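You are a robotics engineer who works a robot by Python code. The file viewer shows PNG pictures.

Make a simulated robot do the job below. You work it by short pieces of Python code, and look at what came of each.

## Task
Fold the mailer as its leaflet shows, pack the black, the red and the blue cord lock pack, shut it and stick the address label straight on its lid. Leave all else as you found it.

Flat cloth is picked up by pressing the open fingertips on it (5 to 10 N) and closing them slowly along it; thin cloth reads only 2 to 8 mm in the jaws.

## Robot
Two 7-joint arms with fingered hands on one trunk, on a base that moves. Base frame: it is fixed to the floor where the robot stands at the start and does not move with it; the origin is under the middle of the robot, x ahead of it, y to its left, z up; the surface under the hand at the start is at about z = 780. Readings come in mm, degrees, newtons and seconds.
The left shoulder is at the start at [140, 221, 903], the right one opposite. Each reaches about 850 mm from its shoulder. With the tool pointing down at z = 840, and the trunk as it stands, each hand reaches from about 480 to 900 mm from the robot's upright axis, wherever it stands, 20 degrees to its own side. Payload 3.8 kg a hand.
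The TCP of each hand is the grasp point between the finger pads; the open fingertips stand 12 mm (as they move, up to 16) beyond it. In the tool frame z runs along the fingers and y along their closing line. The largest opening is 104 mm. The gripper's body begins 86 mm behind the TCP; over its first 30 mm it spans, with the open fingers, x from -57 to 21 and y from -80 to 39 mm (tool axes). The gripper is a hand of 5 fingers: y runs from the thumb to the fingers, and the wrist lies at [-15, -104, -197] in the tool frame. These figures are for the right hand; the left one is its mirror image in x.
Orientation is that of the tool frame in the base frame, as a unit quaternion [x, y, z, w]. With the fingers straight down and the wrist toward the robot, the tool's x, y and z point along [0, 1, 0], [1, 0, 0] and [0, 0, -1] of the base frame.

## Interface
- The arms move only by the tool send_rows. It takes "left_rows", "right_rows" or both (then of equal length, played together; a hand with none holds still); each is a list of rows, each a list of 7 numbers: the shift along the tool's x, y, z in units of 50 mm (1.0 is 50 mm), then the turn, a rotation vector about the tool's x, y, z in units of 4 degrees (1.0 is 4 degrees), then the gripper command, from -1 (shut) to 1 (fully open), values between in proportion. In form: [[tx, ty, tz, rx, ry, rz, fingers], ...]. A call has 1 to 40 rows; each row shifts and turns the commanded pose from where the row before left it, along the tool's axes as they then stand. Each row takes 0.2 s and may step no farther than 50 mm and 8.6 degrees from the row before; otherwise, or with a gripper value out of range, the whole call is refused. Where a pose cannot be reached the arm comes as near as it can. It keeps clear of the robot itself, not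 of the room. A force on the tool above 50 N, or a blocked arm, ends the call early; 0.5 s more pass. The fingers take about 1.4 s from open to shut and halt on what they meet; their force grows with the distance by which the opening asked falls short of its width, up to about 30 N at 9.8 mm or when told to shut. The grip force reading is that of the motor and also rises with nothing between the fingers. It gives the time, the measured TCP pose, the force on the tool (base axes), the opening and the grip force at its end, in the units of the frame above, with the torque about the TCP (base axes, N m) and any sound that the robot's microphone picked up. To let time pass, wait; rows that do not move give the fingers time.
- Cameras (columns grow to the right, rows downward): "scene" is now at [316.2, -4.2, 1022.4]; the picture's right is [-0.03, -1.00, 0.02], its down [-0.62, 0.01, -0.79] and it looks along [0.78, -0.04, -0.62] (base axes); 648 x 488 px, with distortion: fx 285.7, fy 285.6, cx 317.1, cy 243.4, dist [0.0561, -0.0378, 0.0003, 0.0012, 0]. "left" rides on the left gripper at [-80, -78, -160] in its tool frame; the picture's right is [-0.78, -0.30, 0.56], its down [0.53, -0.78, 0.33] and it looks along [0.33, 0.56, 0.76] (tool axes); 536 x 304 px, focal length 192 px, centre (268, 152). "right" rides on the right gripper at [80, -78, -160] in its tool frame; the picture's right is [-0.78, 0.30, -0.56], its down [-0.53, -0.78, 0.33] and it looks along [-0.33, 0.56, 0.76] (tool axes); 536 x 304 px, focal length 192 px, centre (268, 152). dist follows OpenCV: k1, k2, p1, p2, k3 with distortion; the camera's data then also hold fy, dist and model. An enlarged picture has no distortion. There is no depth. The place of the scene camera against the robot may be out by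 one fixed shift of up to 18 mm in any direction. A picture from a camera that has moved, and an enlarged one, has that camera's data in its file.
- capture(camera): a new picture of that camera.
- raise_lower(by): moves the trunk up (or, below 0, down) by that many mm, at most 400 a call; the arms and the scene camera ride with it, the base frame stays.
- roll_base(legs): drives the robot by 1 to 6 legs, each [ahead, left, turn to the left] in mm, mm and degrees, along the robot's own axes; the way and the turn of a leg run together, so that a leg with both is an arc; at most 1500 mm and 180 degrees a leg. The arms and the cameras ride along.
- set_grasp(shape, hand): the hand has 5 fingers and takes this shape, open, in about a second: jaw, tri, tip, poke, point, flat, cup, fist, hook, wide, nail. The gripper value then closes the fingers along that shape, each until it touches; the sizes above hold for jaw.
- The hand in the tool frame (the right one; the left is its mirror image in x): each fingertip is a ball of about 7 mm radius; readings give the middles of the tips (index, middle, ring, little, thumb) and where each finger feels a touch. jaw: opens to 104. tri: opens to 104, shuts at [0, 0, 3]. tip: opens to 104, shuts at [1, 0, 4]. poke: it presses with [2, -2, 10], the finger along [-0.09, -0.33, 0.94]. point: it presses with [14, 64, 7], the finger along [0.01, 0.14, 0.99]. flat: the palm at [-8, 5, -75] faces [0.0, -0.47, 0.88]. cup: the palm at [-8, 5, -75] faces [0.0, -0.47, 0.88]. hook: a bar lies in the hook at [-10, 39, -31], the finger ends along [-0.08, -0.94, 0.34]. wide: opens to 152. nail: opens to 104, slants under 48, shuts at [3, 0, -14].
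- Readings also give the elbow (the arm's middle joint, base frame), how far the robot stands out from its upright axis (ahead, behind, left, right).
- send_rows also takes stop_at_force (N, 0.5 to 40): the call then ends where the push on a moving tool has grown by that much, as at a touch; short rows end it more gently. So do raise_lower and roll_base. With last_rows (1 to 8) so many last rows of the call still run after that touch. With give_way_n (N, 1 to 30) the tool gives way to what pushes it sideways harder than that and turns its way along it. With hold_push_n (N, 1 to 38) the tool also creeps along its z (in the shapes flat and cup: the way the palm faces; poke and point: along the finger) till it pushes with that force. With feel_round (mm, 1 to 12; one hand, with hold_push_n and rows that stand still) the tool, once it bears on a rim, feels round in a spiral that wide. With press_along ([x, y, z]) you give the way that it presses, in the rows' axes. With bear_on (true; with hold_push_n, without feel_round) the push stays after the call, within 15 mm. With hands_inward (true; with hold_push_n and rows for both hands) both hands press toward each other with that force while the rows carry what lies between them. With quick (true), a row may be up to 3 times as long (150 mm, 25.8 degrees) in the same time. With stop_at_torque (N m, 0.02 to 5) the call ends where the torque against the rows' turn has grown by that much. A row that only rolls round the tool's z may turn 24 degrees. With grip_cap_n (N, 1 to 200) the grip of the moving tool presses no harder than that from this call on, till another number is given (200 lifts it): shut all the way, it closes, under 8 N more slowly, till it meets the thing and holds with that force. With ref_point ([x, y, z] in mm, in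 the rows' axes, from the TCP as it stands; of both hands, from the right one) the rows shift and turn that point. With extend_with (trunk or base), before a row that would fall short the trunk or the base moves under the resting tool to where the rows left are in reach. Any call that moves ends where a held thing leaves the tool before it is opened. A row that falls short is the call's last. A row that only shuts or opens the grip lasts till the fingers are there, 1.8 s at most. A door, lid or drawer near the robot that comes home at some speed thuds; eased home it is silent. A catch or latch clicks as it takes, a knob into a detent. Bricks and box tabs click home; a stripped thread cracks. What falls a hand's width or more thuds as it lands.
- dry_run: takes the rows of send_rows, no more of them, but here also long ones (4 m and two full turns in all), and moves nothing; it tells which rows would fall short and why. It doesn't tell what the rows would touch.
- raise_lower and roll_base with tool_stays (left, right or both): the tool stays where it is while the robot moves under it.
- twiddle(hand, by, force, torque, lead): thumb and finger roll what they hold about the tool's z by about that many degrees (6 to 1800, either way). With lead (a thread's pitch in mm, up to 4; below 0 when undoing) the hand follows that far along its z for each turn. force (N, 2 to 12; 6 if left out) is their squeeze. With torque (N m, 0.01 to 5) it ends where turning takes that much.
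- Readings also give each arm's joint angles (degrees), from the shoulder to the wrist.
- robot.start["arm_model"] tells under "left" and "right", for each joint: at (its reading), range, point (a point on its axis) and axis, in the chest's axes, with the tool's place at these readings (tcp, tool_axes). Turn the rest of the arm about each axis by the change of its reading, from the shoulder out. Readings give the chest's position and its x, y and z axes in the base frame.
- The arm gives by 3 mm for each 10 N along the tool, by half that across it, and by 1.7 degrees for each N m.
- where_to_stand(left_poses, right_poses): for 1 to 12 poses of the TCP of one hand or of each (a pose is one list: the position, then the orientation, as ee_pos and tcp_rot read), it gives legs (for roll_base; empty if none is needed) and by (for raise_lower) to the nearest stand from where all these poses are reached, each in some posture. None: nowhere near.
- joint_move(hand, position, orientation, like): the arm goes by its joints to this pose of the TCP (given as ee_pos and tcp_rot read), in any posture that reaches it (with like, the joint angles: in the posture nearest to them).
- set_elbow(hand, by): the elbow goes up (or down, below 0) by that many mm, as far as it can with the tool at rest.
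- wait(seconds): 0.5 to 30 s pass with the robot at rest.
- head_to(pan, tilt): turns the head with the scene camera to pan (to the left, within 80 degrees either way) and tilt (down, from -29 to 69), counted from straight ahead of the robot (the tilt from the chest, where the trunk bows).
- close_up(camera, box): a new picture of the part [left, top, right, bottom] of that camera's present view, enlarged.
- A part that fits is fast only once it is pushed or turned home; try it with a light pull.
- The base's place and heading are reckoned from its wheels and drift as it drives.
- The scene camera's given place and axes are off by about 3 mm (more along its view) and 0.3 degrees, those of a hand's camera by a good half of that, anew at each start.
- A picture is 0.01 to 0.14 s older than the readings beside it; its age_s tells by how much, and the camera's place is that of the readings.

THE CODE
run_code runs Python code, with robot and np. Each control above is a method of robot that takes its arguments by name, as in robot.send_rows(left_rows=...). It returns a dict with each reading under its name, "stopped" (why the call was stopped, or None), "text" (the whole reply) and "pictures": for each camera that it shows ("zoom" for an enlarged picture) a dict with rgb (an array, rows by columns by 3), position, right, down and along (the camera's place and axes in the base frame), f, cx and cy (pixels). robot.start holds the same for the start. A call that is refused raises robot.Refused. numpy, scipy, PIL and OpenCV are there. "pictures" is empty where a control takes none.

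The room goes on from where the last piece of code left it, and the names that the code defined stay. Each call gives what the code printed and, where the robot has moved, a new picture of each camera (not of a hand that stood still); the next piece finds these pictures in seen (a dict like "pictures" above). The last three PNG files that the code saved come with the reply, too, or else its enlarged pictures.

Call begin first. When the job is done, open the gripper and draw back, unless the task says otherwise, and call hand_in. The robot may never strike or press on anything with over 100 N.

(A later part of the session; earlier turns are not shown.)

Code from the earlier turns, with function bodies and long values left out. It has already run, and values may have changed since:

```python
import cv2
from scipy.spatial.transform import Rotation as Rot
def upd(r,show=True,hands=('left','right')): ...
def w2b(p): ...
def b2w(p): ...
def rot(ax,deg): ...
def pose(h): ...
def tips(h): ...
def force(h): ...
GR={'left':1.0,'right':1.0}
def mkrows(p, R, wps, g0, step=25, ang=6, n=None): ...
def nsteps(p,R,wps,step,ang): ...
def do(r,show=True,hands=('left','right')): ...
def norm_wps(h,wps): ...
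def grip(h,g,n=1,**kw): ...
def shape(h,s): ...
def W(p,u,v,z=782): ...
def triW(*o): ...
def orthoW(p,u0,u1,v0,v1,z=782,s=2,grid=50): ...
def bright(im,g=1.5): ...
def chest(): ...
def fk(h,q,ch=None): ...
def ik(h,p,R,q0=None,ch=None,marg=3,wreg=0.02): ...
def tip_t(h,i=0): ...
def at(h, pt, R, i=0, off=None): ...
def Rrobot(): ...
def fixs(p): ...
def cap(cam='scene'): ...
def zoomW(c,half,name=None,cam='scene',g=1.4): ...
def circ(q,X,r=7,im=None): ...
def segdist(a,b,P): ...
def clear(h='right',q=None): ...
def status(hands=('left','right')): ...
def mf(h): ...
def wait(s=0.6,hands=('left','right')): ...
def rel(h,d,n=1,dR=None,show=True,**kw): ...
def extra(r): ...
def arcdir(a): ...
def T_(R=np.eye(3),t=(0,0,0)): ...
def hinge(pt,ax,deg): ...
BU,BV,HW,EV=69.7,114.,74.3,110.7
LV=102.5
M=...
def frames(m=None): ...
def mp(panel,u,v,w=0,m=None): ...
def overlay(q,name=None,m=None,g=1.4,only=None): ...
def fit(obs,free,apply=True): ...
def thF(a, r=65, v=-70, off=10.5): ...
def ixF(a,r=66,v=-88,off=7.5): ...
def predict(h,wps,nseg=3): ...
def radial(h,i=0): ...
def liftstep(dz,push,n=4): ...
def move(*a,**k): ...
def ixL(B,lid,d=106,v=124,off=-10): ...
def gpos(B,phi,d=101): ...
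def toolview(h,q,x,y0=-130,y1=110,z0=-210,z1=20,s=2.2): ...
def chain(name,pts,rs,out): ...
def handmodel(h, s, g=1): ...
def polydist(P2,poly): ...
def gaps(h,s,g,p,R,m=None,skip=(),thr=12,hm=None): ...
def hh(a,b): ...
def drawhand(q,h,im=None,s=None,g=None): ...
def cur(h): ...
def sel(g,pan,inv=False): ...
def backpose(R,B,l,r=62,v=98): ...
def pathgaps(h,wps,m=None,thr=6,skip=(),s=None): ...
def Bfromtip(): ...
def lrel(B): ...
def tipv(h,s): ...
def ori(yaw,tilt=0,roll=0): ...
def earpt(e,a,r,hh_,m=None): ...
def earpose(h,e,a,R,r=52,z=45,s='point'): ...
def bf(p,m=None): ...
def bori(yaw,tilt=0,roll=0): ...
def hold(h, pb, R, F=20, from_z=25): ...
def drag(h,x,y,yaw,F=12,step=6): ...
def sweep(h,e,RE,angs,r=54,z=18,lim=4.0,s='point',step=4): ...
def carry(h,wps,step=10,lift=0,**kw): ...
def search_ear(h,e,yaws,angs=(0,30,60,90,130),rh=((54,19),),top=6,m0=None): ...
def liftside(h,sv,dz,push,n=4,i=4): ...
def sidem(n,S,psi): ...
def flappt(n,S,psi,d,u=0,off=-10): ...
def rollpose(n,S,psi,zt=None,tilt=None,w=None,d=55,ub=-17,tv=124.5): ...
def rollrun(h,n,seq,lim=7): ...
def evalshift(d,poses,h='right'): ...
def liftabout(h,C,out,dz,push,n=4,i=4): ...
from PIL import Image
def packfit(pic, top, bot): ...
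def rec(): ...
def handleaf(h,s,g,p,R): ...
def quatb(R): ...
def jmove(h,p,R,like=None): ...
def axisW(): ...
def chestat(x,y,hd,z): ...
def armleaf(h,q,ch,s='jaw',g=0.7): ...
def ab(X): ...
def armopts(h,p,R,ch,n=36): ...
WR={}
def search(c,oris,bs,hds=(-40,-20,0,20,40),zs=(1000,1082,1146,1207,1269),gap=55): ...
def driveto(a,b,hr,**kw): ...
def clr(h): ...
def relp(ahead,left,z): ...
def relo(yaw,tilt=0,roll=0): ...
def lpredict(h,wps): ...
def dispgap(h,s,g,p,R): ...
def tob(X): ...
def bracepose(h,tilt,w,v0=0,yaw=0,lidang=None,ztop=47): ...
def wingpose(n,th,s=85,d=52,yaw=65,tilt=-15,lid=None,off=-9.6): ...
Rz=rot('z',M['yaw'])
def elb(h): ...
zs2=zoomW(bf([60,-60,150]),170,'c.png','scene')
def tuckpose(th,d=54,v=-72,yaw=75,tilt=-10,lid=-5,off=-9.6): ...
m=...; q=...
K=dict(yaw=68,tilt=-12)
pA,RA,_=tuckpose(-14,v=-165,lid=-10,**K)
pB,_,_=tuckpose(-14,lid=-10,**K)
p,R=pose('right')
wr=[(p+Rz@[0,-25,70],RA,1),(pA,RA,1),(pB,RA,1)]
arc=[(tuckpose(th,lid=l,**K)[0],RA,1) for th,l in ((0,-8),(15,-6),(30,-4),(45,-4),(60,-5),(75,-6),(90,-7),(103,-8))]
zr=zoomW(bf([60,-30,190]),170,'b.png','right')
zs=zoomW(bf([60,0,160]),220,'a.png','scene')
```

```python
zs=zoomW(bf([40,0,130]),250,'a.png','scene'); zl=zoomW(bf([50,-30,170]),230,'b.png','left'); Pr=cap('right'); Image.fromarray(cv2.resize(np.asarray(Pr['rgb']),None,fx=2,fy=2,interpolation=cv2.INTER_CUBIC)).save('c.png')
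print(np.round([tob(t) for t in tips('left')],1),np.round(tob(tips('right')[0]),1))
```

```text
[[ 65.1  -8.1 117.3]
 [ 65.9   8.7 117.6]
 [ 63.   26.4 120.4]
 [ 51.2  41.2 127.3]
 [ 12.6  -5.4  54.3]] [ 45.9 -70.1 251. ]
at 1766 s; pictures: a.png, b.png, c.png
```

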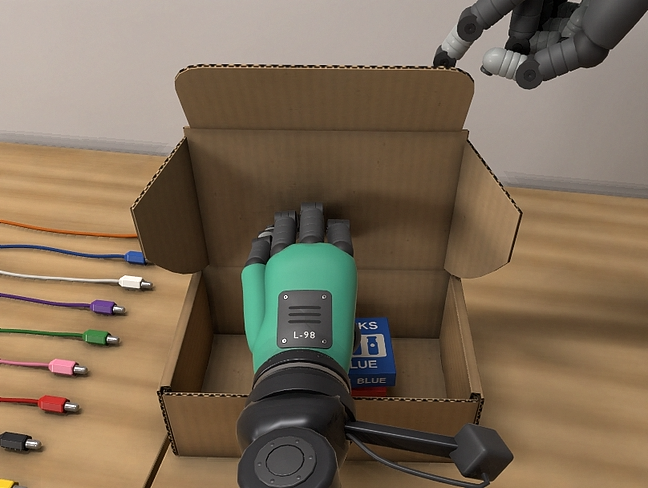

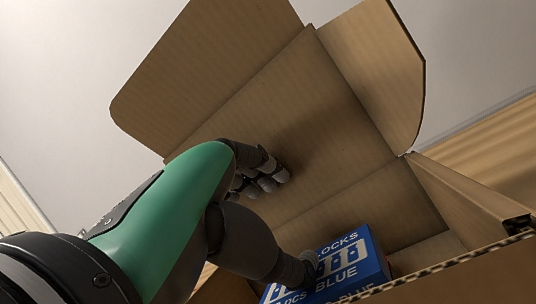

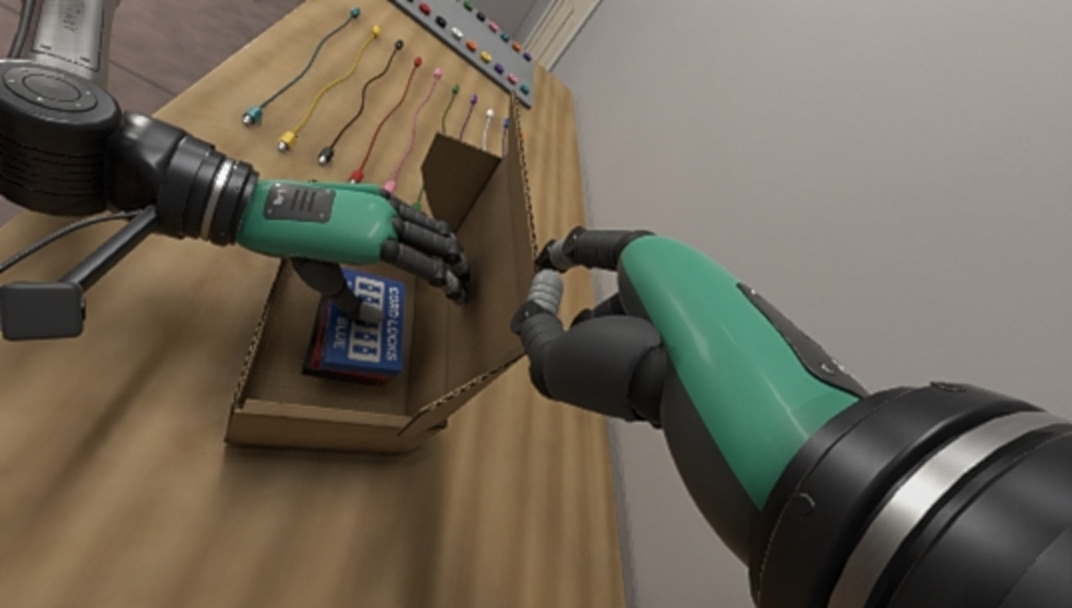

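```python
Mb=dict(M)
fit([(zs,'base',(-BU,BV),(174,455)),(Pr,'base',(-BU,-BV),(113,221)),(Pr,'base',(BU,-BV),(204,226)),(zs,'SL',(-BU,BV+76),(159,391)),(zs,'SR',(-BU,-BV-76),(483,398)),
(zs,'lid',(280.4,102.5),(184,127)),(zs,'lid',(280.4,-102.5),(469,131)),(zl,'lid',(280.4,-102.5),(311,22)),(zs,'tuck',(350.4,80),(192,68)),(zs,'tuck',(350.4,-80),(457,70)),(zl,'tuck',(350.4,80),(110,105)),(zs,'wR',(249.5,-169),(521,211)),(zs,'wL',(249.5,169),(131,208))],['x','y','yaw','lid','tuck'])
overlay(zs,'a.png'); overlay(zl,'b.png'); print(np.round(tob(tips('right')[0]),1), np.round((np.linalg.inv(frames()['tuck'])@np.r_[tips('right')[0],1])[:3]-[280.4,0,0],1))
```

```text
{'x': 63.0, 'y': 175.7, 'yaw': -10.2, 'lid': 3.3, 'tuck': 33.5} err [0.7 3.  3.3 1.7 0.9 1.6 1.8 2.1 0.5 2.8 3.1 1.2 0.6]
[ 44.4 -71.  251. ] [ 45.2 -71.   -6.5]
at 1766 s; pictures: a.png, b.png
```

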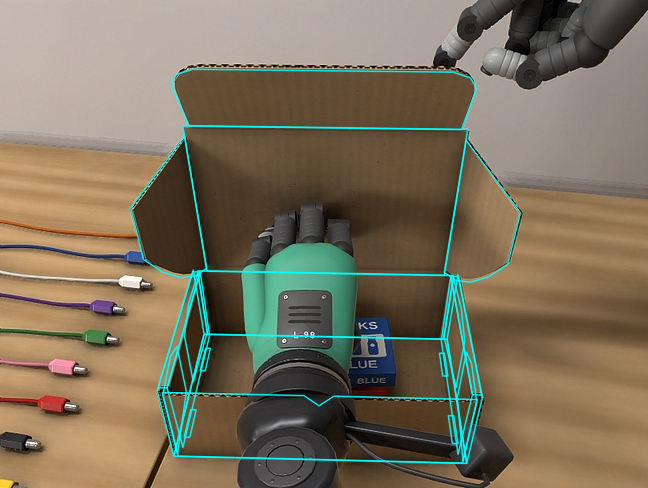

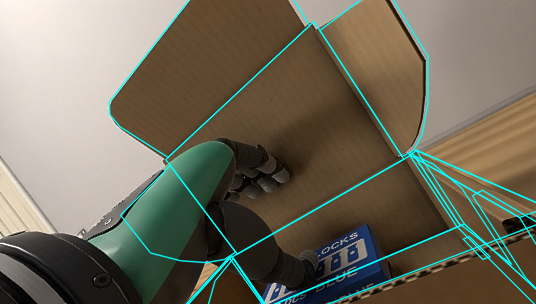

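```python
Rz=rot('z',M['yaw'])
for th,l,d in ((38,3,54),(50,3,56),(62,2,56),(74,1,56)):
    p,R,m=tuckpose(th,d=d,lid=l,**K)
    r=move(right=[(p,R,1)],step=3,stop_at_force=6,show=False); do(robot.wait(seconds=0.5),False); print(th,'FL',np.round(mf('left'),1),'FR',np.round(mf('right'),1),np.round(tob(tips('left')[0]),1))
    if r.get('stopped'): break
zs=zoomW(bf([40,0,130]),250,'a.png','scene'); overlay(zs,'a.png',m=m); zl=zoomW(bf([30,-30,170]),230,'b.png','left'); overlay(zl,'b.png',m=m)
```

```text
38 FL [-9.9  2.  21.3] FR [3.6 1.3 1. ] [ 62.4  -7.8 117.7]
50 FL [-12.2   3.1  21.5] FR [ 4.3 -1.1  0.6] [ 61.7  -8.2 117.5]
62 FL [-9.   1.9 21.8] FR [ 1.8 -1.3  4.2] [ 62.9  -8.1 116.5]
74 FL [-5.8  1.  22.4] FR [0.1 0.1 5.1] [ 64.5  -8.2 117.6]
at 1773 s; pictures: scene, right, a.png, b.png
```

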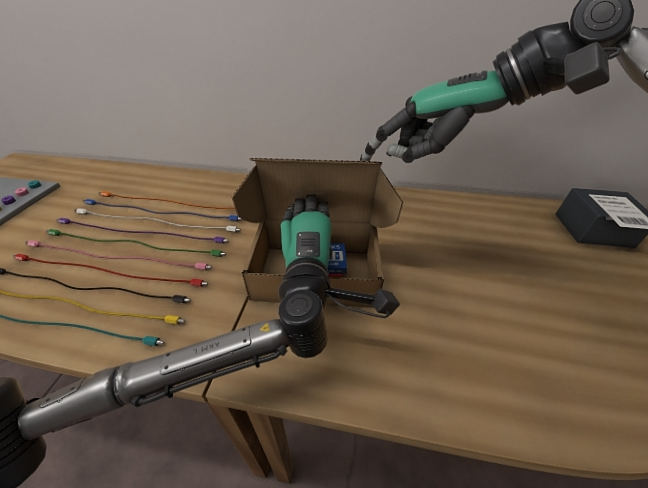

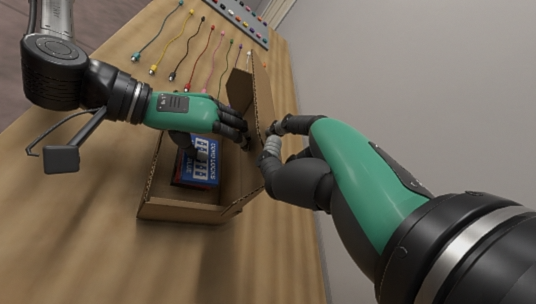

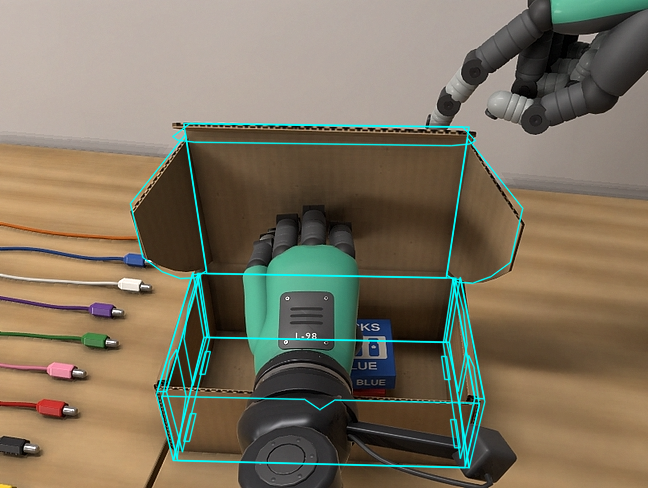

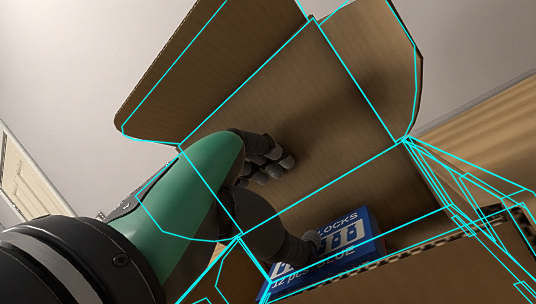

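```python
zs=zoomW(bf([40,0,130]),250,'a.png','scene'); zl=zoomW(bf([30,-30,170]),230,'b.png','left'); zr=zoomW(bf([0,-60,80]),170,'c.png','right')
```

```text
at 1773 s; pictures: a.png, b.png, c.png
```

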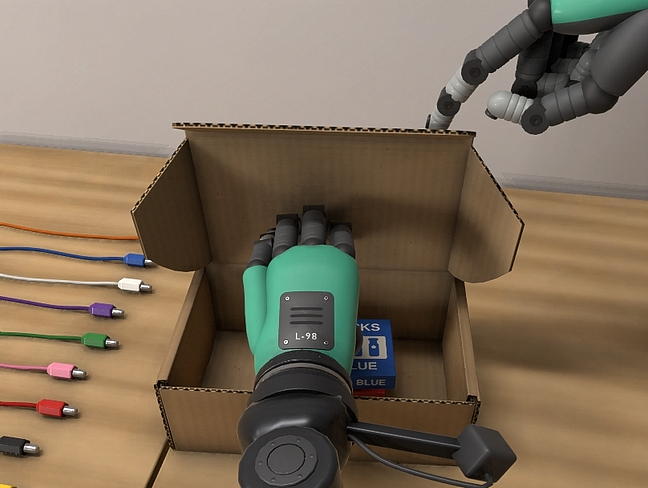

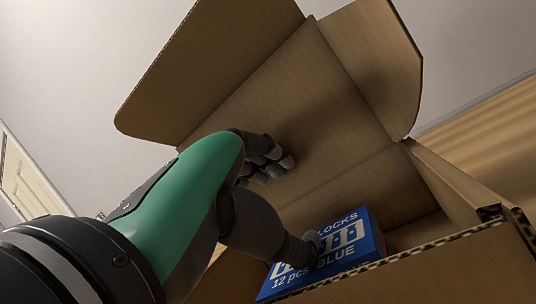

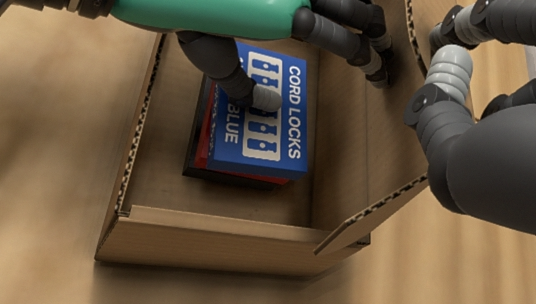

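```python
fit([(zs,'base',(-BU,BV),(171,449)),(zr,'base',(-BU,-BV),(96,259)),(zr,'base',(BU,-BV),(314,275)),(zs,'SL',(-BU,BV+76),(156,386)),(zs,'SR',(-BU,-BV-76),(478,402)),
(zl,'lid',(280.4,102.5),(177,149)),(zl,'lid',(280.4,-102.5),(313,16)),(zs,'tuck',(350.4,80),(186,126)),(zs,'tuck',(350.4,-80),(460,132)),(zl,'tuck',(350.4,80),(115,115)),(zs,'wR',(249.5,-169),(523,221)),(zs,'wL',(249.5,169),(132,211))],['x','y','yaw','lid','tuck'])
def intuck(X,m=None): return np.round((np.linalg.inv(frames(m)['tuck'])@np.r_[X,1])[:3]-[280.4,0,0],1)
print(intuck(tips('right')[0]))
Rz=rot('z',M['yaw']); l0=M['lid']; t0=M['tuck']
for th,l in ((t0+12,l0-1),(t0+24,l0-2.5),(t0+34,l0-4)):
    p,R,m=tuckpose(th,d=56,lid=l,off=-7.5,**K)
    print(hh(('right','point',1,p,R),cur('left')),{k:v for k,v in gaps('left','jaw',GR['left'],*pose('left'),m,thr=25).items() if 'tuck' in k})
    r=move(right=[(p,R,1)],step=3,stop_at_force=6,show=False); do(robot.wait(seconds=0.5),False); print(th,'FL',np.round(mf('left'),1),'FR',np.round(mf('right'),1),np.round(tob(tips('left')[0]),1))
    if r.get('stopped'): break
zs=zoomW(bf([40,0,130]),250,'a.png','scene'); overlay(zs,'a.png',m=m); zl=zoomW(bf([30,-30,170]),230,'b.png','left'); overlay(zl,'b.png',m=m)
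```

```text
{'x': 67.6, 'y': 175.9, 'yaw': -12.2, 'lid': 5.9, 'tuck': 58.8} err [1.6 2.4 1.7 1.6 1.3 3.9 3.1 2.4 4.7 1.6 0.9 1.3]
[ 50.  -72.9  -4.8]
(85, 'i_tip', 'i') {}
70.8 FL [-7.9  1.3 22. ] FR [ 1.2 -0.4  4.3] [ 59.9  -6.9 117.2]
(78, 'i_tip', 'i') {}
82.8 FL [-6.6  0.6 22. ] FR [0.2 0.7 4.7] [ 60.8  -7.2 117.8]
(73, 'i_tip', 'i') {}
92.8 FL [-4.5  0.8 22.7] FR [-0.1  1.   4.4] [ 61.8  -6.7 117.4]
at 1779 s; pictures: scene, right, a.png, b.png
```

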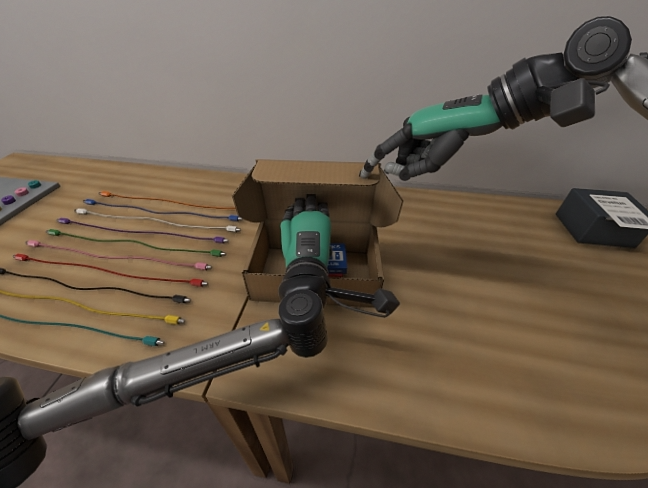

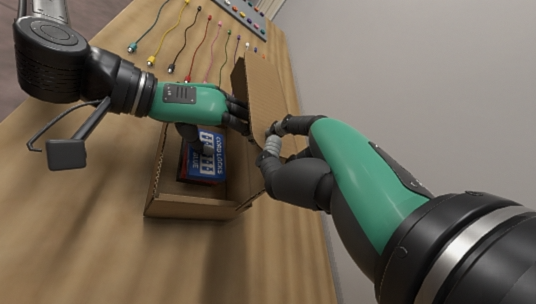

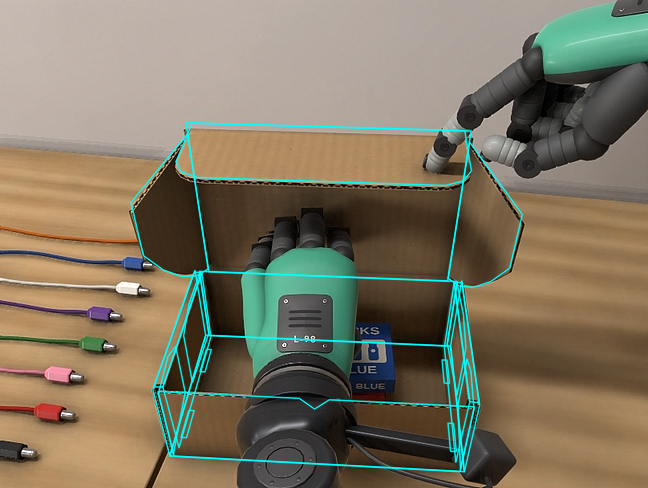

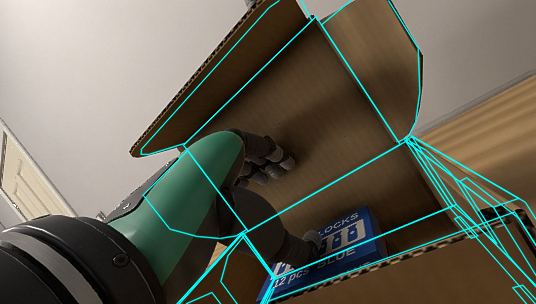

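```python
p,R,m=tuckpose(101,d=56,lid=1.5,off=-7.5,**K)
r=move(right=[(p,R,1)],step=3,stop_at_force=6,show=False); do(robot.wait(seconds=0.5),False); print('FL',np.round(mf('left'),1),'FR',np.round(mf('right'),1))
zl1=zoomW(bf([20,0,190]),230,'a.png','left')
move(right=[(tuckpose(75,d=58,lid=-2,**K)[0],R,1),(tuckpose(50,d=72,v=-85,lid=-4,**K)[0],R,1)],step=6,stop_at_force=5,show=False)
p,R=pose('right'); move(right=[(p+Rz@[-10,-90,0],R,1)],step=15,stop_at_force=5)
zl=zoomW(bf([30,-30,170]),230,'b.png','left'); zs=zoomW(bf([40,0,130]),250,'c.png','scene')
```

```text
FL [-2.5  1.  22.7] FR [-1.3 -0.3  3.4]
  right point p [  36.3  -59.7 1035.2] F [0.6 0.2 0. ] w 96.1 gf 0.1 idx [  59.3   -0.7 1047.3] th [  35.9  -28.4 1068. ] clr 146
at 1788 s; pictures: scene, right, a.png, b.png, c.png
```

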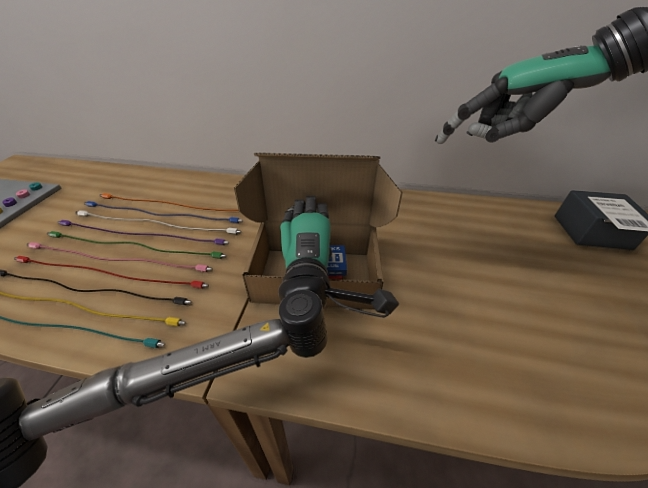

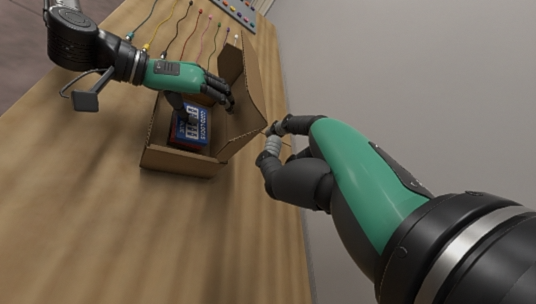

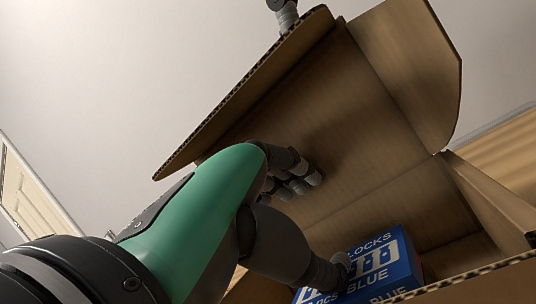

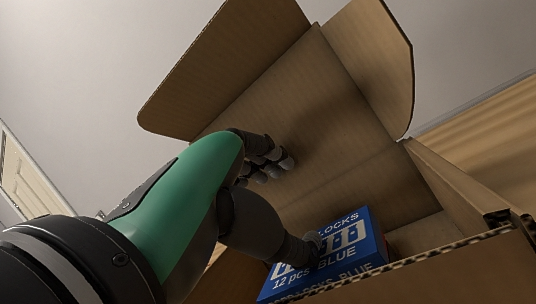

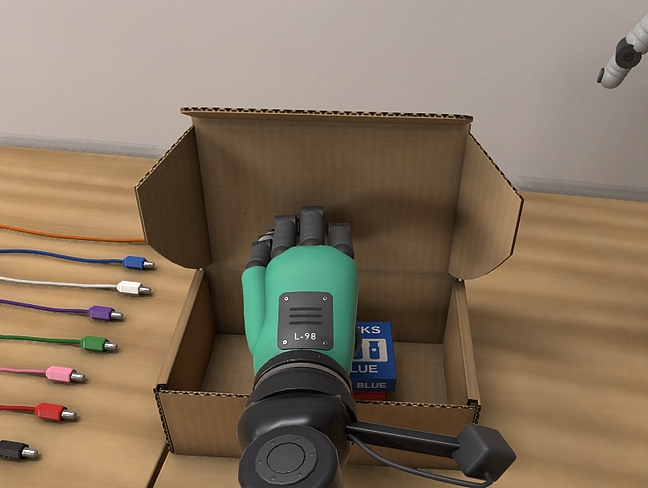

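```python
M.update(lid=-8,tuck=68)
rel('left',[-1,0,7],2,show=False); rel('left',[-3,0,8],2,show=False)
p,R=pose('left'); wl=[(p+Rz@[-35,5,25],R),(bf([-50,110,170]),bori(-20,-38)),(bf([-40,270,190]),bori(-55,-10))]
print(pathgaps('left',[(a,b,GR['left']) for a,b in wl],thr=15))
move(left=wl,step=15,stop_at_force=5,show=False); print(elb('left'))
shape('right','jaw'); grip('right',0.3,2); grip('left',0.3,2)
move(right=[(bf([-40,-270,190]),bori(55,-10))],step=20,stop_at_force=5)
zr=zoomW(bf([30,-40,150]),260,'a.png','right'); zl=zoomW(bf([30,40,150]),260,'b.png','left'); zs=zoomW(bf([20,0,120]),250,'c.png','scene')
```

```text
{'t/F': 13.2}
(-451, 592, 1054)
  right jaw p [  36.4  -59.2 1033.3] F [-0.   0.7  0.4] w 69.2 gf 0.0 idx [  55.4  -22.2 1036.8] th [  13.7  -92.1 1023.1] clr 147
  left jaw p [ 86.2 448.3 968.2] F [-0.7 -0.5  0.1] w 69.7 gf 0.2 idx [ 96.3 408.7 970.6] th [ 70.  484.8 958.1] 
  right jaw p [-28.6 -80.4 973.9] F [-0.2  0.  -0.4] w 69.2 gf 0.0 idx [ -2.  -48.3 976.5] th [ -58.  -107.7  964.6] clr 148
at 1814 s; pictures: scene, right, left, a.png, b.png, c.png
```

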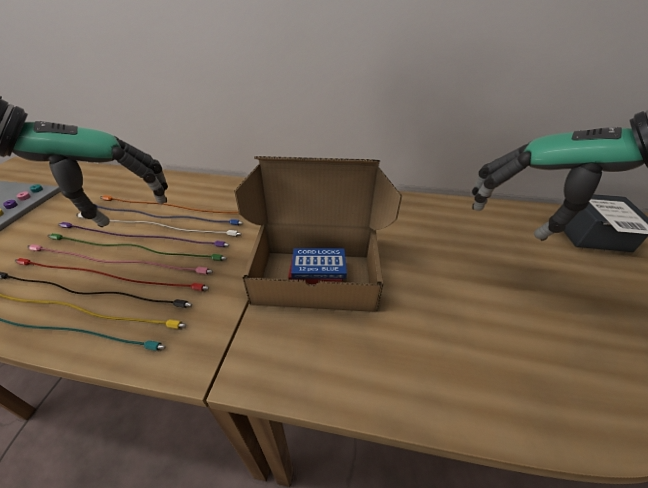

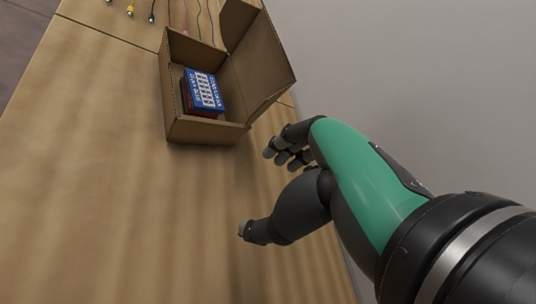

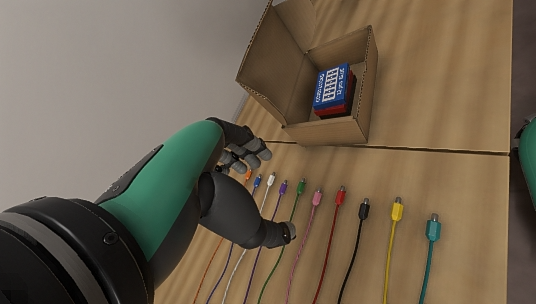

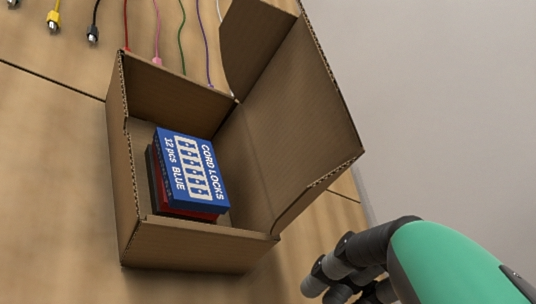

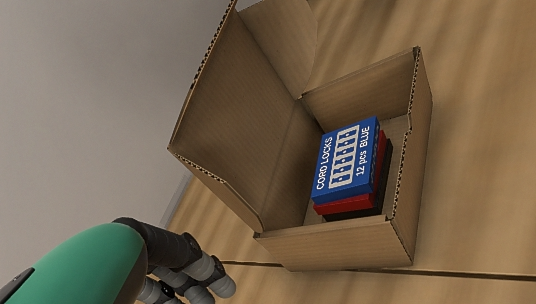

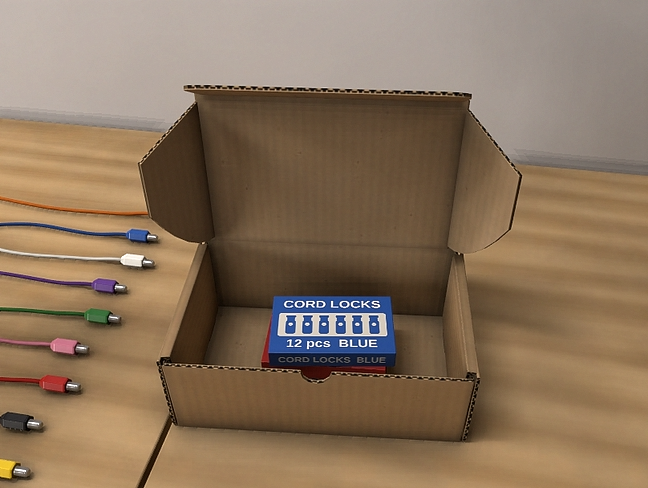

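```python
fit([(zs,'base',(-BU,BV),(173,424)),(zs,'base',(-BU,-BV),(466,440)),(zr,'base',(-BU,-BV),(121,265)),(zr,'base',(BU,-BV),(243,275)),(zl,'base',(-BU,BV),(413,265)),(zl,'base',(BU,BV),(291,271))],['x','y','yaw'])
fit([(zr,'lid',(280.4,-102.5),(364,151)),(zl,'lid',(280.4,102.5),(168,148)),(zs,'lid',(280.4,102.5),(195,94)),
(zs,'tuck',(350.4,80),(196,88)),(zs,'tuck',(350.4,-80),(459,96)),(zs,'wR',(249.5,-169),(520,175)),(zs,'wL',(249.5,169),(140,164)),(zr,'wR',(249.5,-169),(308,187)),(zl,'wL',(249.5,169),(224,181))],['lid','tuck','wL','wR'])
overlay(zr,'a.png'); overlay(zl,'b.png'); overlay(zs,'c.png')
```

```text
{'x': 67.0, 'y': 177.1, 'yaw': -12.6} err [2.4 4.5 2.3 2.9 0.8 1.3]
{'lid': -3.3, 'tuck': 66.4, 'wL': 61.5, 'wR': 58.9} err [2.6 1.9 1.9 1.6 7.  1.6 3.7 1.5 2.6]
at 1814 s; pictures: a.png, b.png, c.png
```

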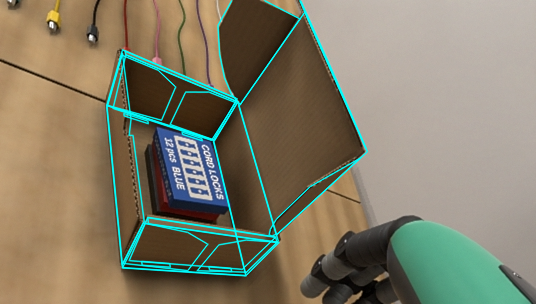

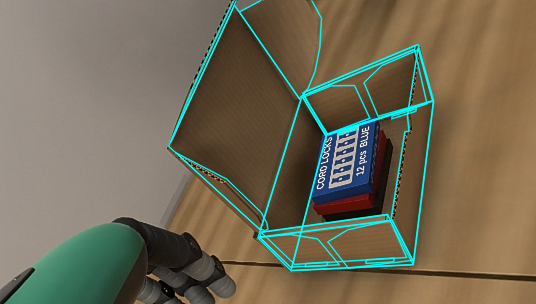

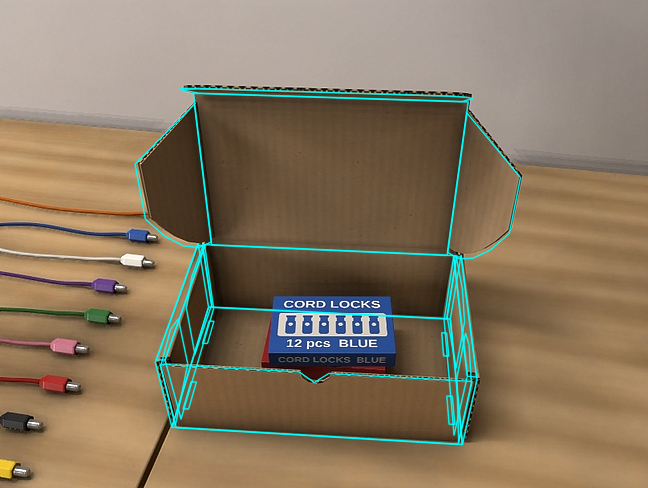

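```python
def cornerpose(n,lid,th=95,st=88,dt=48,si=100,wi=28,roll=0,gap=0):
    sv=1 if n=='L' else -1; h='left' if n=='L' else 'right'
    m=dict(M,lid=lid,wL=th,wR=th)
    Tt=mp('w'+n,143.9+st,sv*(LV+dt),-9.5,m); Ti=mp('lid',143.9+si,sv*(LV-wi),-9.3-gap,m)
    y=Ti-Tt; L=np.linalg.norm(y); y/=L
    dn=-frames(m)['lid'][:3,0]; z=dn-y*(dn@y); z/=np.linalg.norm(z); R=np.c_[np.cross(y,z),y,z]
    R=R@Rot.from_rotvec([0,np.radians(roll*-sv),0]).as_matrix()
    w=np.sqrt(L*L-37)-14; it=np.array([-sv*6,w/2+6.5,4]); tt=np.array([0,-w/2-7.5,3])
    a=(it-tt)/np.linalg.norm(it-tt); ax=np.cross(a,[0,1,0]); R=R@Rot.from_rotvec(ax/np.linalg.norm(ax)*np.arcsin(np.linalg.norm(ax))).as_matrix()
    return Tt-R@tt,R,w/52-1,m
for kw in [dict(),dict(roll=20),dict(roll=-20),dict(roll=-35),dict(si=115,roll=-20),dict(si=115,roll=-35),dict(si=115,st=80,dt=52,roll=-30),dict(si=100,st=85,dt=52,wi=20,roll=-30)]:
    out=[]; q=None
    for lid in (-3,25,50):
        p,R,g,m=cornerpose('R',lid,**kw); q,e1,e2=ik('right',p,R,q); out.append((round(e1+e2),np.round(q).astype(int).tolist()))
    p,R,g,m=cornerpose('R',-3,**kw)
    print(kw,round(g,2),'wrist',np.round(tob(p+R@WR['right'])),{k:v for k,v in gaps('right','jaw',g,p,R,m,thr=10).items()},out[0],out[2])
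```

```text
{} 0.03 wrist [ -48. -169.  354.] {'i/lid': -2.9, 'i_tip/lid': -0.3, 'm/lid': 8.4, 'm_tip/lid': 6.9, 'i/tuck': -2.2, 't/tuck': 2.1, 't/wR': 0.3, 't_tip/wR': -0.6} (0, [94, 39, -68, 93, 62, -67, 34]) (0, [61, 54, -75, 128, -36, -56, 76])
{'roll': 20} 0.03 wrist [ -13. -226.  337.] {'i/lid': 0.6, 'i_tip/lid': -0.3, 'm_tip/lid': 7.2, 'i/tuck': 4.1, 't/wR': 3.6, 't_tip/wR': -0.6} (0, [92, 43, -67, 86, 84, -57, 26]) (0, [31, 49, -35, 125, -2, -24, 46])
{'roll': -20} 0.03 wrist [ -81. -109.  348.] {'i/lid': -8.5, 'i_tip/lid': -0.3, 'm/lid': 4.6, 'm_tip/lid': 5.5, 'r/lid': 7.5, 'r_tip/lid': 10.0, 'i/tuck': -9.0, 'm/tuck': 5.2, 'palm/tuck': 9.0, 'r/tuck': 8.0, 't/tuck': -3.8, 't/wR': -5.6, 't_tip/wR': -1.9} (0, [96, 34, -72, 98, 44, -79, 36]) (0, [77, 42, -96, 122, -42, -84, 72])
{'roll': -35} 0.03 wrist [-103.  -66.  327.] {'i/lid': -9.7, 'i_tip/lid': -0.3, 'l/lid': 8.4, 'l_tip/lid': 8.0, 'm/lid': -0.2, 'm_tip/lid': 3.8, 'r/lid': 2.6, 'r_tip/lid': 6.3, 'i/tuck': -10.1, 'l/tuck': 8.6, 'l_tip/tuck': 9.8, 'm/tuck': 0.2, 'palm/tuck': -5.0, 'r/tuck': 3.0, 't/tuck': 4.9, 'r/wR': 8.4, 'r_tip/wR': 8.1, 't/wR': -10.4, 't_tip/wR': -3.1} (0, [97, 29, -77, 99, 32, -86, 35]) (0, [85, 31, -108, 113, -43, -103, 69])
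{'si': 115, 'roll': -20} 0.11 wrist [-110. -125.  325.] {'i/lid': -9.6, 'i_tip/lid': -0.3, 'm/lid': 1.6, 'm_tip/lid': 4.6, 'r/lid': 5.1, 'r_tip/lid': 7.8, 'i/tuck': -7.6, 'm/tuck': 1.8, 'palm/tuck': 9.9, 'r/tuck': 5.5, 't/tuck': 9.9, 'r/wR': 8.6, 'r_tip/wR': 9.0, 't/wR': -3.6, 't_tip/wR': -1.4} (0, [86, 38, -65, 107, 30, -74, 41]) (0, [66, 44, -90, 119, -62, -78, 80])
{'si': 115, 'roll': -35} 0.11 wrist [-128.  -80.  306.] {'i/lid': -8.5, 'i_tip/lid': -0.3, 'm/lid': -1.7, 'm_tip/lid': 2.3, 'r/lid': 1.4, 'r_tip/lid': 2.7, 'i/tuck': -8.8, 'm/tuck': -1.1, 'm_tip/tuck': 9.9, 'palm/tuck': -0.7, 'r/tuck': 1.5, 'r_tip/tuck': 4.5, 'r/wR': 9.2, 'r_tip/wR': 6.0, 't/wR': -8.7, 't_tip/wR': -2.6} (0, [90, 32, -73, 106, 18, -84, 41]) (0, [76, 33, -104, 110, -60, -99, 74])
{'si': 115, 'st': 80, 'dt': 52, 'roll': -30} 0.23 wrist [-133.  -93.  297.] {'i/lid': -9.2, 'i_tip/lid': -0.3, 'm/lid': -3.0, 'm_tip/lid': 2.2, 'r/lid': -0.5, 'r_tip/lid': 2.5, 'i/tuck': -8.9, 'm/tuck': -2.5, 'palm/tuck': -1.8, 'r/tuck': 0.4, 'r_tip/tuck': 5.9, 'r/wR': 5.9, 'r_tip/wR': 4.5, 't/wR': -6.2, 't_tip/wR': -2.3} (0, [85, 34, -69, 109, 15, -81, 45]) (0, [71, 36, -99, 110, -66, -93, 80])
{'si': 100, 'st': 85, 'dt': 52, 'wi': 20, 'roll': -30} 0.04 wrist [-102.  -63.  328.] {'i/lid': -10.0, 'i_tip/lid': -0.3, 'l/lid': 8.4, 'm/lid': 0.3, 'm_tip/lid': 2.1, 'r/lid': 0.3, 'r_tip/lid': 5.6, 'i/tuck': -10.3, 'm/tuck': 0.7, 'palm/tuck': -2.0, 'r/tuck': 0.9, 't/tuck': 2.8, 'm/wR': 7.4, 'm_tip/wR': 5.2, 'r/wR': 3.7, 'r_tip/wR': 6.2, 't/wR': -10.6, 't_tip/wR': -3.1} (0, [97, 28, -77, 98, 31, -90, 43]) (0, [85, 30, -108, 113, -40, -106, 78])
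at 1814 s; pictures: none, as the robot has not moved
```

```python
def rollof(lid): return 24+max(lid,0)*0.3
KW=dict(st=88,dt=50,si=104,wi=27)
qs={'left':None,'right':None}
for lid in (-3,10,25,40,50,60):
    o=[]
    for n,h in (('L','left'),('R','right')):
        p,R,g,m=cornerpose(n,lid,roll=rollof(lid),**KW); qs[h],e1,e2=ik(h,p,R,qs[h]); o.append((h,'jaw',g,p,R))
        print(lid,h,round(g,2),round(e1+e2),np.round(qs[h]).astype(int),ab(fk(h,qs[h])[2][3]),gaps(h,'jaw',g,p,R,m,thr=8) if h=='right' else '')
    print('   hh',hh(*o))
```

```text
-3 left 0.07 0 [ 93  43 -68  78 100 -55   8] (-339, 524, 1042) 
-3 right 0.07 0 [ 90  45 -66  89  86 -53  27] (-216, -275, 1033) {'i/lid': 0.4, 'i_tip/lid': -0.3, 'm_tip/lid': 7.1, 'i/tuck': 3.3, 't/wR': 4.4, 't_tip/wR': -0.6}
   hh (137, 'i_tip', 'i_tip')
10 left 0.07 0 [ 86  52 -66  93  97 -41   6] (-381, 554, 1025) 
10 right 0.07 0 [ 84  53 -65 102  76 -40  31] (-244, -310, 1020) {'i/lid': 0.6, 'i_tip/lid': -0.3, 'm_tip/lid': 7.1, 'i/tuck': 4.3, 't/wR': 4.9, 't_tip/wR': -0.6}
   hh (137, 'i_tip', 'i_tip')
25 left 0.07 0 [ 75  60 -62 103 101 -25  -7] (-423, 572, 1005) 
25 right 0.07 0 [ 73  60 -63 112  62 -24  35] (-276, -338, 1002) {'i/lid': 0.9, 'i_tip/lid': -0.3, 'm_tip/lid': 7.1, 'i/tuck': 5.8, 't/wR': 5.6, 't_tip/wR': -0.6}
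   hh (137, 'i_tip', 'i_tip')
40 left 0.07 0 [ 50  58 -42 106 115 -20 -39] (-457, 564, 949) 
40 right 0.07 0 [ 55  62 -52 116  46 -10  34] (-306, -348, 967) {'i/lid': 1.3, 'i_tip/lid': -0.3, 'm_tip/lid': 6.9, 'i/tuck': 7.4, 't/wR': 6.2, 't_tip/wR': -0.6}
   hh (137, 'i_tip', 'i_tip')
50 left 0.07 0 [ 35  49 -26 106 123 -25 -61] (-476, 537, 897) 
50 right 0.07 0 [ 46  61 -48 116  40   0  28] (-323, -348, 947) {'i/lid': 1.5, 'i_tip/lid': -0.3, 'm_tip/lid': 6.8, 't_tip/spR': 7.4, 't/wR': 6.6, 't_tip/wR': -0.6}
   hh (137, 'i_tip', 'i_tip')
60 left 0.07 0 [ 27  40 -17 102 128 -34 -80] (-487, 502, 857) 
60 right 0.07 0 [ 42  60 -49 112  36  12  23] (-331, -347, 936) {'i/lid': 1.7, 'i_tip/lid': -0.3, 'm_tip/lid': 6.7, 't/eFR': -0.0, 't_tip/eFR': -1.4, 't/SR': -5.9, 't_tip/SR': -5.5, 't/spR': -6.5, 't_tip/spR': -8.7, 't/IR': 0.8, 't_tip/IR': -7.4, 't/wR': 6.9, 't_tip/wR': -0.6}
   hh (137, 'i_tip', 'i_tip')
at 1814 s; pictures: none, as the robot has not moved
```

```python
def both(lid,th,gap=0,back=0,**kw):
    k=dict(KW,**kw); o={}
    for n,h in (('L','left'),('R','right')):
        p,R,g,m=cornerpose(n,lid,th=th,gap=gap,roll=rollof(lid),**k); o[h]=(p-R[:,2]*back,R,g)
    return o
A0=both(-3.3,48,gap=9,back=55); A1=both(-3.3,48,gap=9)
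for h,sv in (('left',1),('right',-1)):
    p,R=pose(h); w=[(A0[h][0]+Rz@[0,sv*30,10],A0[h][1],A0[h][2]),A0[h],A1[h]]
    print(h,pathgaps(h,w,thr=8),predict(h,w),round(A1[h][2],2))
Rz=rot('z',M['yaw'])
WL=[(A0['left'][0]+Rz@[0,30,10],)+A0['left'][1:],A0['left']]; WRr=[(A0['right'][0]+Rz@[0,-30,10],)+A0['right'][1:],A0['right']]
seq=[A1,both(-3.3,70,gap=4),both(-3.3,95,gap=1)]+[both(l,95) for l in (5,15,25,35,47)]
move(left=WL+[s['left'] for s in seq],right=WRr+[s['right'] for s in seq],step=20,dry=True)
```

```text
left {} (999, 10.2, array([100.7,  17.6, -64.9,  25.1, 116.5, -84.9, -38.9])) 0.36
right {} (140, 0, array([ 93.6,  30.9, -62.6,  54.6, 111.7, -72.8, -19.7])) 0.36
left hand would fall short: row 8, 9 (row 8: the arm is stretched; short by 6.0 mm and 1.0 degrees; another posture of the arm reaches the last pose; with extend_with the robot looks for a place from which the rows are in reach)
left fingertips at the last pose, as now bent (base frame): [[458.0, 677.0, 939.0], [465.0, 692.0, 936.0], [471.0, 709.0, 937.0], [471.0, 727.0, 945.0], [411.0, 700.0, 875.0]]
right fingertips at the last pose, as now bent (base frame): [[507.0, 541.0, 940.0], [523.0, 534.0, 938.0], [538.0, 525.0, 939.0], [547.0, 510.0, 943.0], [485.0, 493.0, 876.0]]
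at 1814 s; pictures: scene
```

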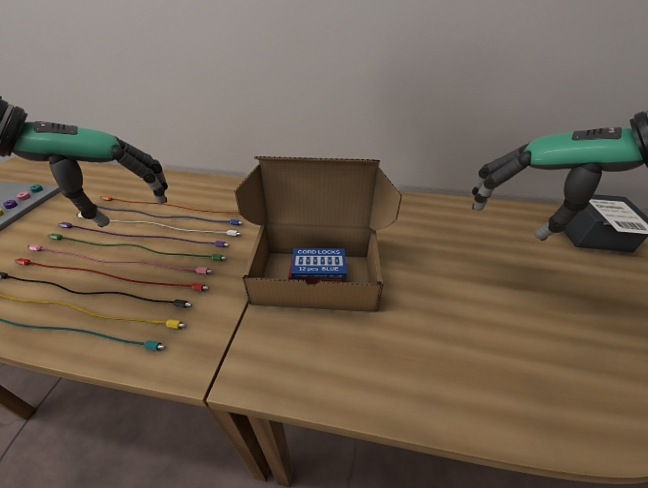

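```python
F0=both(-3.3,95)
def shifted(F,out,backu=0,up=0): return {h:(F[h][0]+Rz@[backu,sv*out,up],F[h][1],F[h][2]) for h,sv in (('left',1),('right',-1))}
S0=shifted(F0,95,8,10); S1=shifted(F0,42,8)
for h in ('left','right'): print(h,pathgaps(h,[S0[h],S1[h]],thr=10),predict(h,[S0[h],S1[h]]))
seq=[S0,S1,shifted(F0,15,5),shifted(F0,0,2)]+[both(l,95) for l in (5,15,25,35,47)]
r=move(left=[s['left'] for s in seq],right=[s['right'] for s in seq],step=20,dry=True)
if 'fall short' not in r['text']:
    move(left=[s['left'] for s in seq[:2]],right=[s['right'] for s in seq[:2]],step=12,stop_at_force=3)
    zs=zoomW(bf([20,0,140]),270,'c.png','scene')
```

```text
left {} (999, 0, array([ 92.9,  44. , -67.1,  72.3, 104.5, -57.7,   0.8]))
right {'t_tip/wR': 8.2} (141, 0, array([ 90.3,  49.1, -66.2,  86.2,  92.3, -53. ,  20. ]))
every row is in reach
left fingertips at the last pose, as now bent (base frame): [[458.0, 677.0, 939.0], [465.0, 692.0, 936.0], [471.0, 709.0, 937.0], [471.0, 727.0, 945.0], [411.0, 701.0, 876.0]]
right fingertips at the last pose, as now bent (base frame): [[507.0, 541.0, 940.0], [523.0, 534.0, 938.0], [538.0, 525.0, 939.0], [547.0, 510.0, 943.0], [485.0, 493.0, 876.0]]
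  left jaw p [160.4 295.4 953.8] F [1.  0.2 0.1] w 55.1 gf 0.1 idx [184.5 270.  957.9] th [132.  315.  946.5] 
  right jaw p [104.   28.5 953.4] F [-0.2 -0.1 -0.2] w 54.9 gf 0.0 idx [135.2  42.6 956.4] th [ 69.8  23.3 946.2] clr 157
at 1822 s; pictures: scene, right, left, c.png
```

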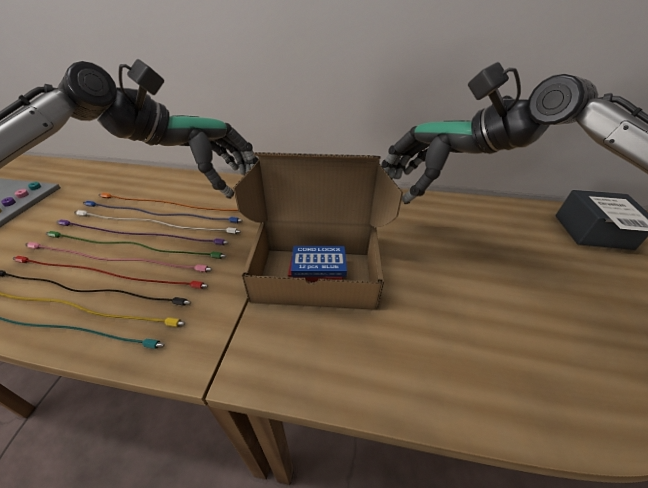

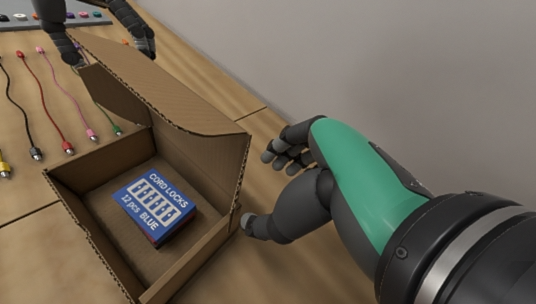

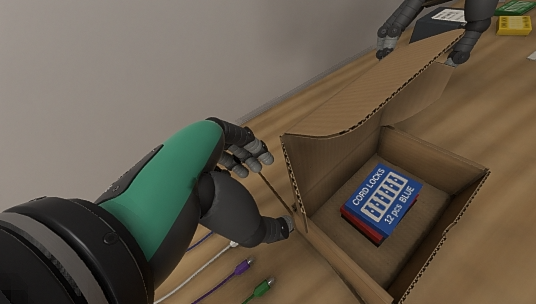

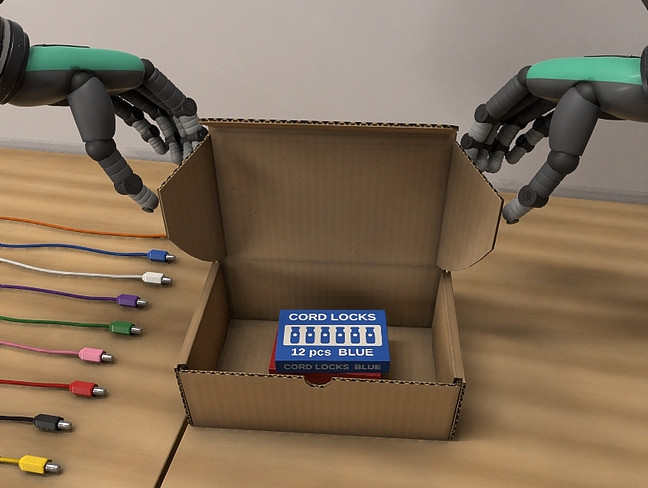

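```python
QUIET=set()
def go2(s,step=3,lim=5,**kw):
    r=move(left=[s['left']],right=[s['right']],step=step,ang=2,stop_at_force=lim,show=False,**kw); return r
def rep():
    global QUIET
    Q=set(QUIET); do(robot.wait(seconds=0.6),False); print('FL',np.round(Rz.T@mf('left'),1),'FR',np.round(Rz.T@mf('right'),1))
QUIET={'left','right'}
go2(seq[2]); rep(); QUIET=set(); go2(seq[3]); QUIET={'left','right'}; rep()
print([np.round(tob(t),1) for h in ('left','right') for t in np.array(tips(h))[[0,4]]])
m=dict(M,wL=95,wR=95)
zs=zoomW(bf([20,0,130]),220,'a.png','scene'); overlay(zs,'a.png',m=m)
zr=zoomW(bf([45,-100,110]),100,'b.png','right'); zl=zoomW(bf([45,100,110]),100,'c.png','left')
```

```text
FL [ 0.5  0.6 -0.1] FR [-0.3 -1.2 -0.2]
  touch left t W[118.1 267.  946.7]
  touch right i W[132.3  84.6 959.2] t W[ 72.7  72.8 947.2]
FL [-0.6  1.  -0.1] FR [ 0.7 -1.6 -0. ]
[array([ 91.6,  75. , 178.4]), array([ 29.7, 106.2, 165.9]), array([ 90. , -75.1, 176.5]), array([  27.7, -107.9,  165.5])]
at 1827 s; pictures: scene, right, left, a.png, b.png, c.png
```

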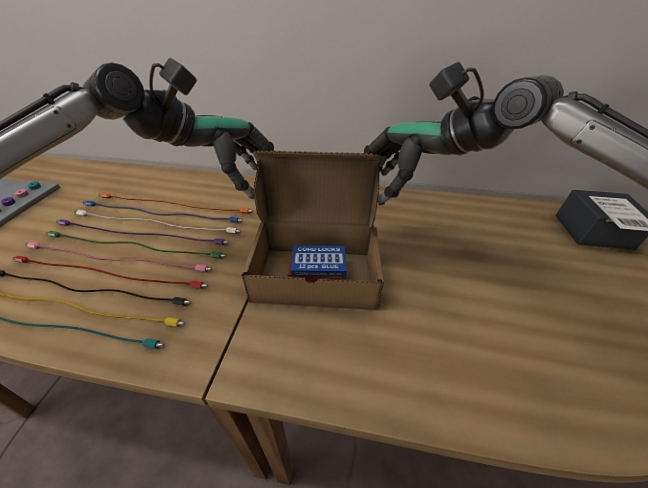

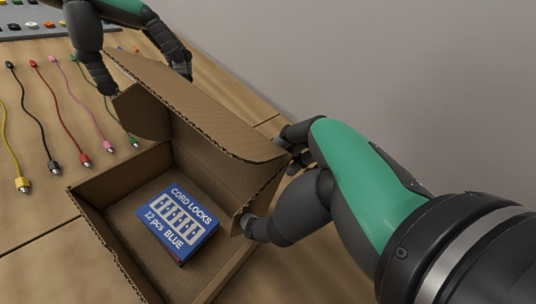

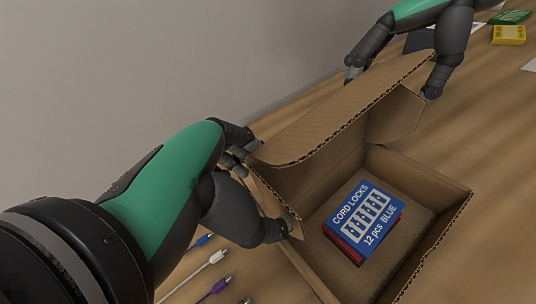

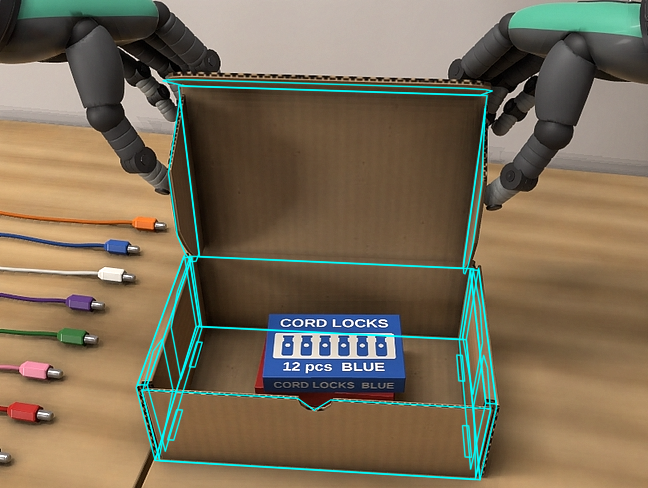

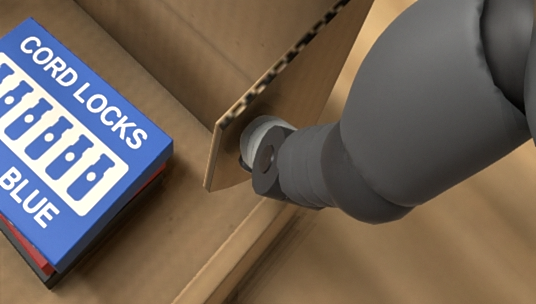

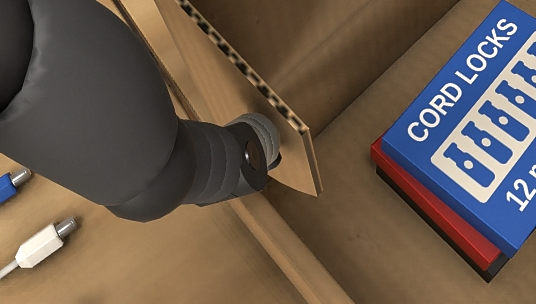

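```python
for l in (3,10,17,25):
    r=go2(both(l,95)); print(l,end=' '); rep()
    if r.get('stopped'): break
m=dict(M,wL=95,wR=95,lid=l)
zs=zoomW(bf([20,0,110]),220,'a.png','scene'); overlay(zs,'a.png',m=m)
zr=zoomW(bf([30,0,100]),190,'b.png','right'); overlay(zr,'b.png',m=m); zl=zoomW(bf([30,0,100]),190,'c.png','left')
```

```text
3 FL [ 0.2  1.3 -0.2] FR [ 0.2 -0.9 -0.2]
10 FL [ 0.4  1.3 -0.1] FR [ 0.2 -0.5  0.5]
17 FL [-0.2  0.9  0. ] FR [ 0.3 -0.6  1.2]
25 FL [1.  0.9 0.4] FR [ 0.2 -0.6  0.3]
at 1836 s; pictures: scene, right, left, a.png, b.png, c.png
```

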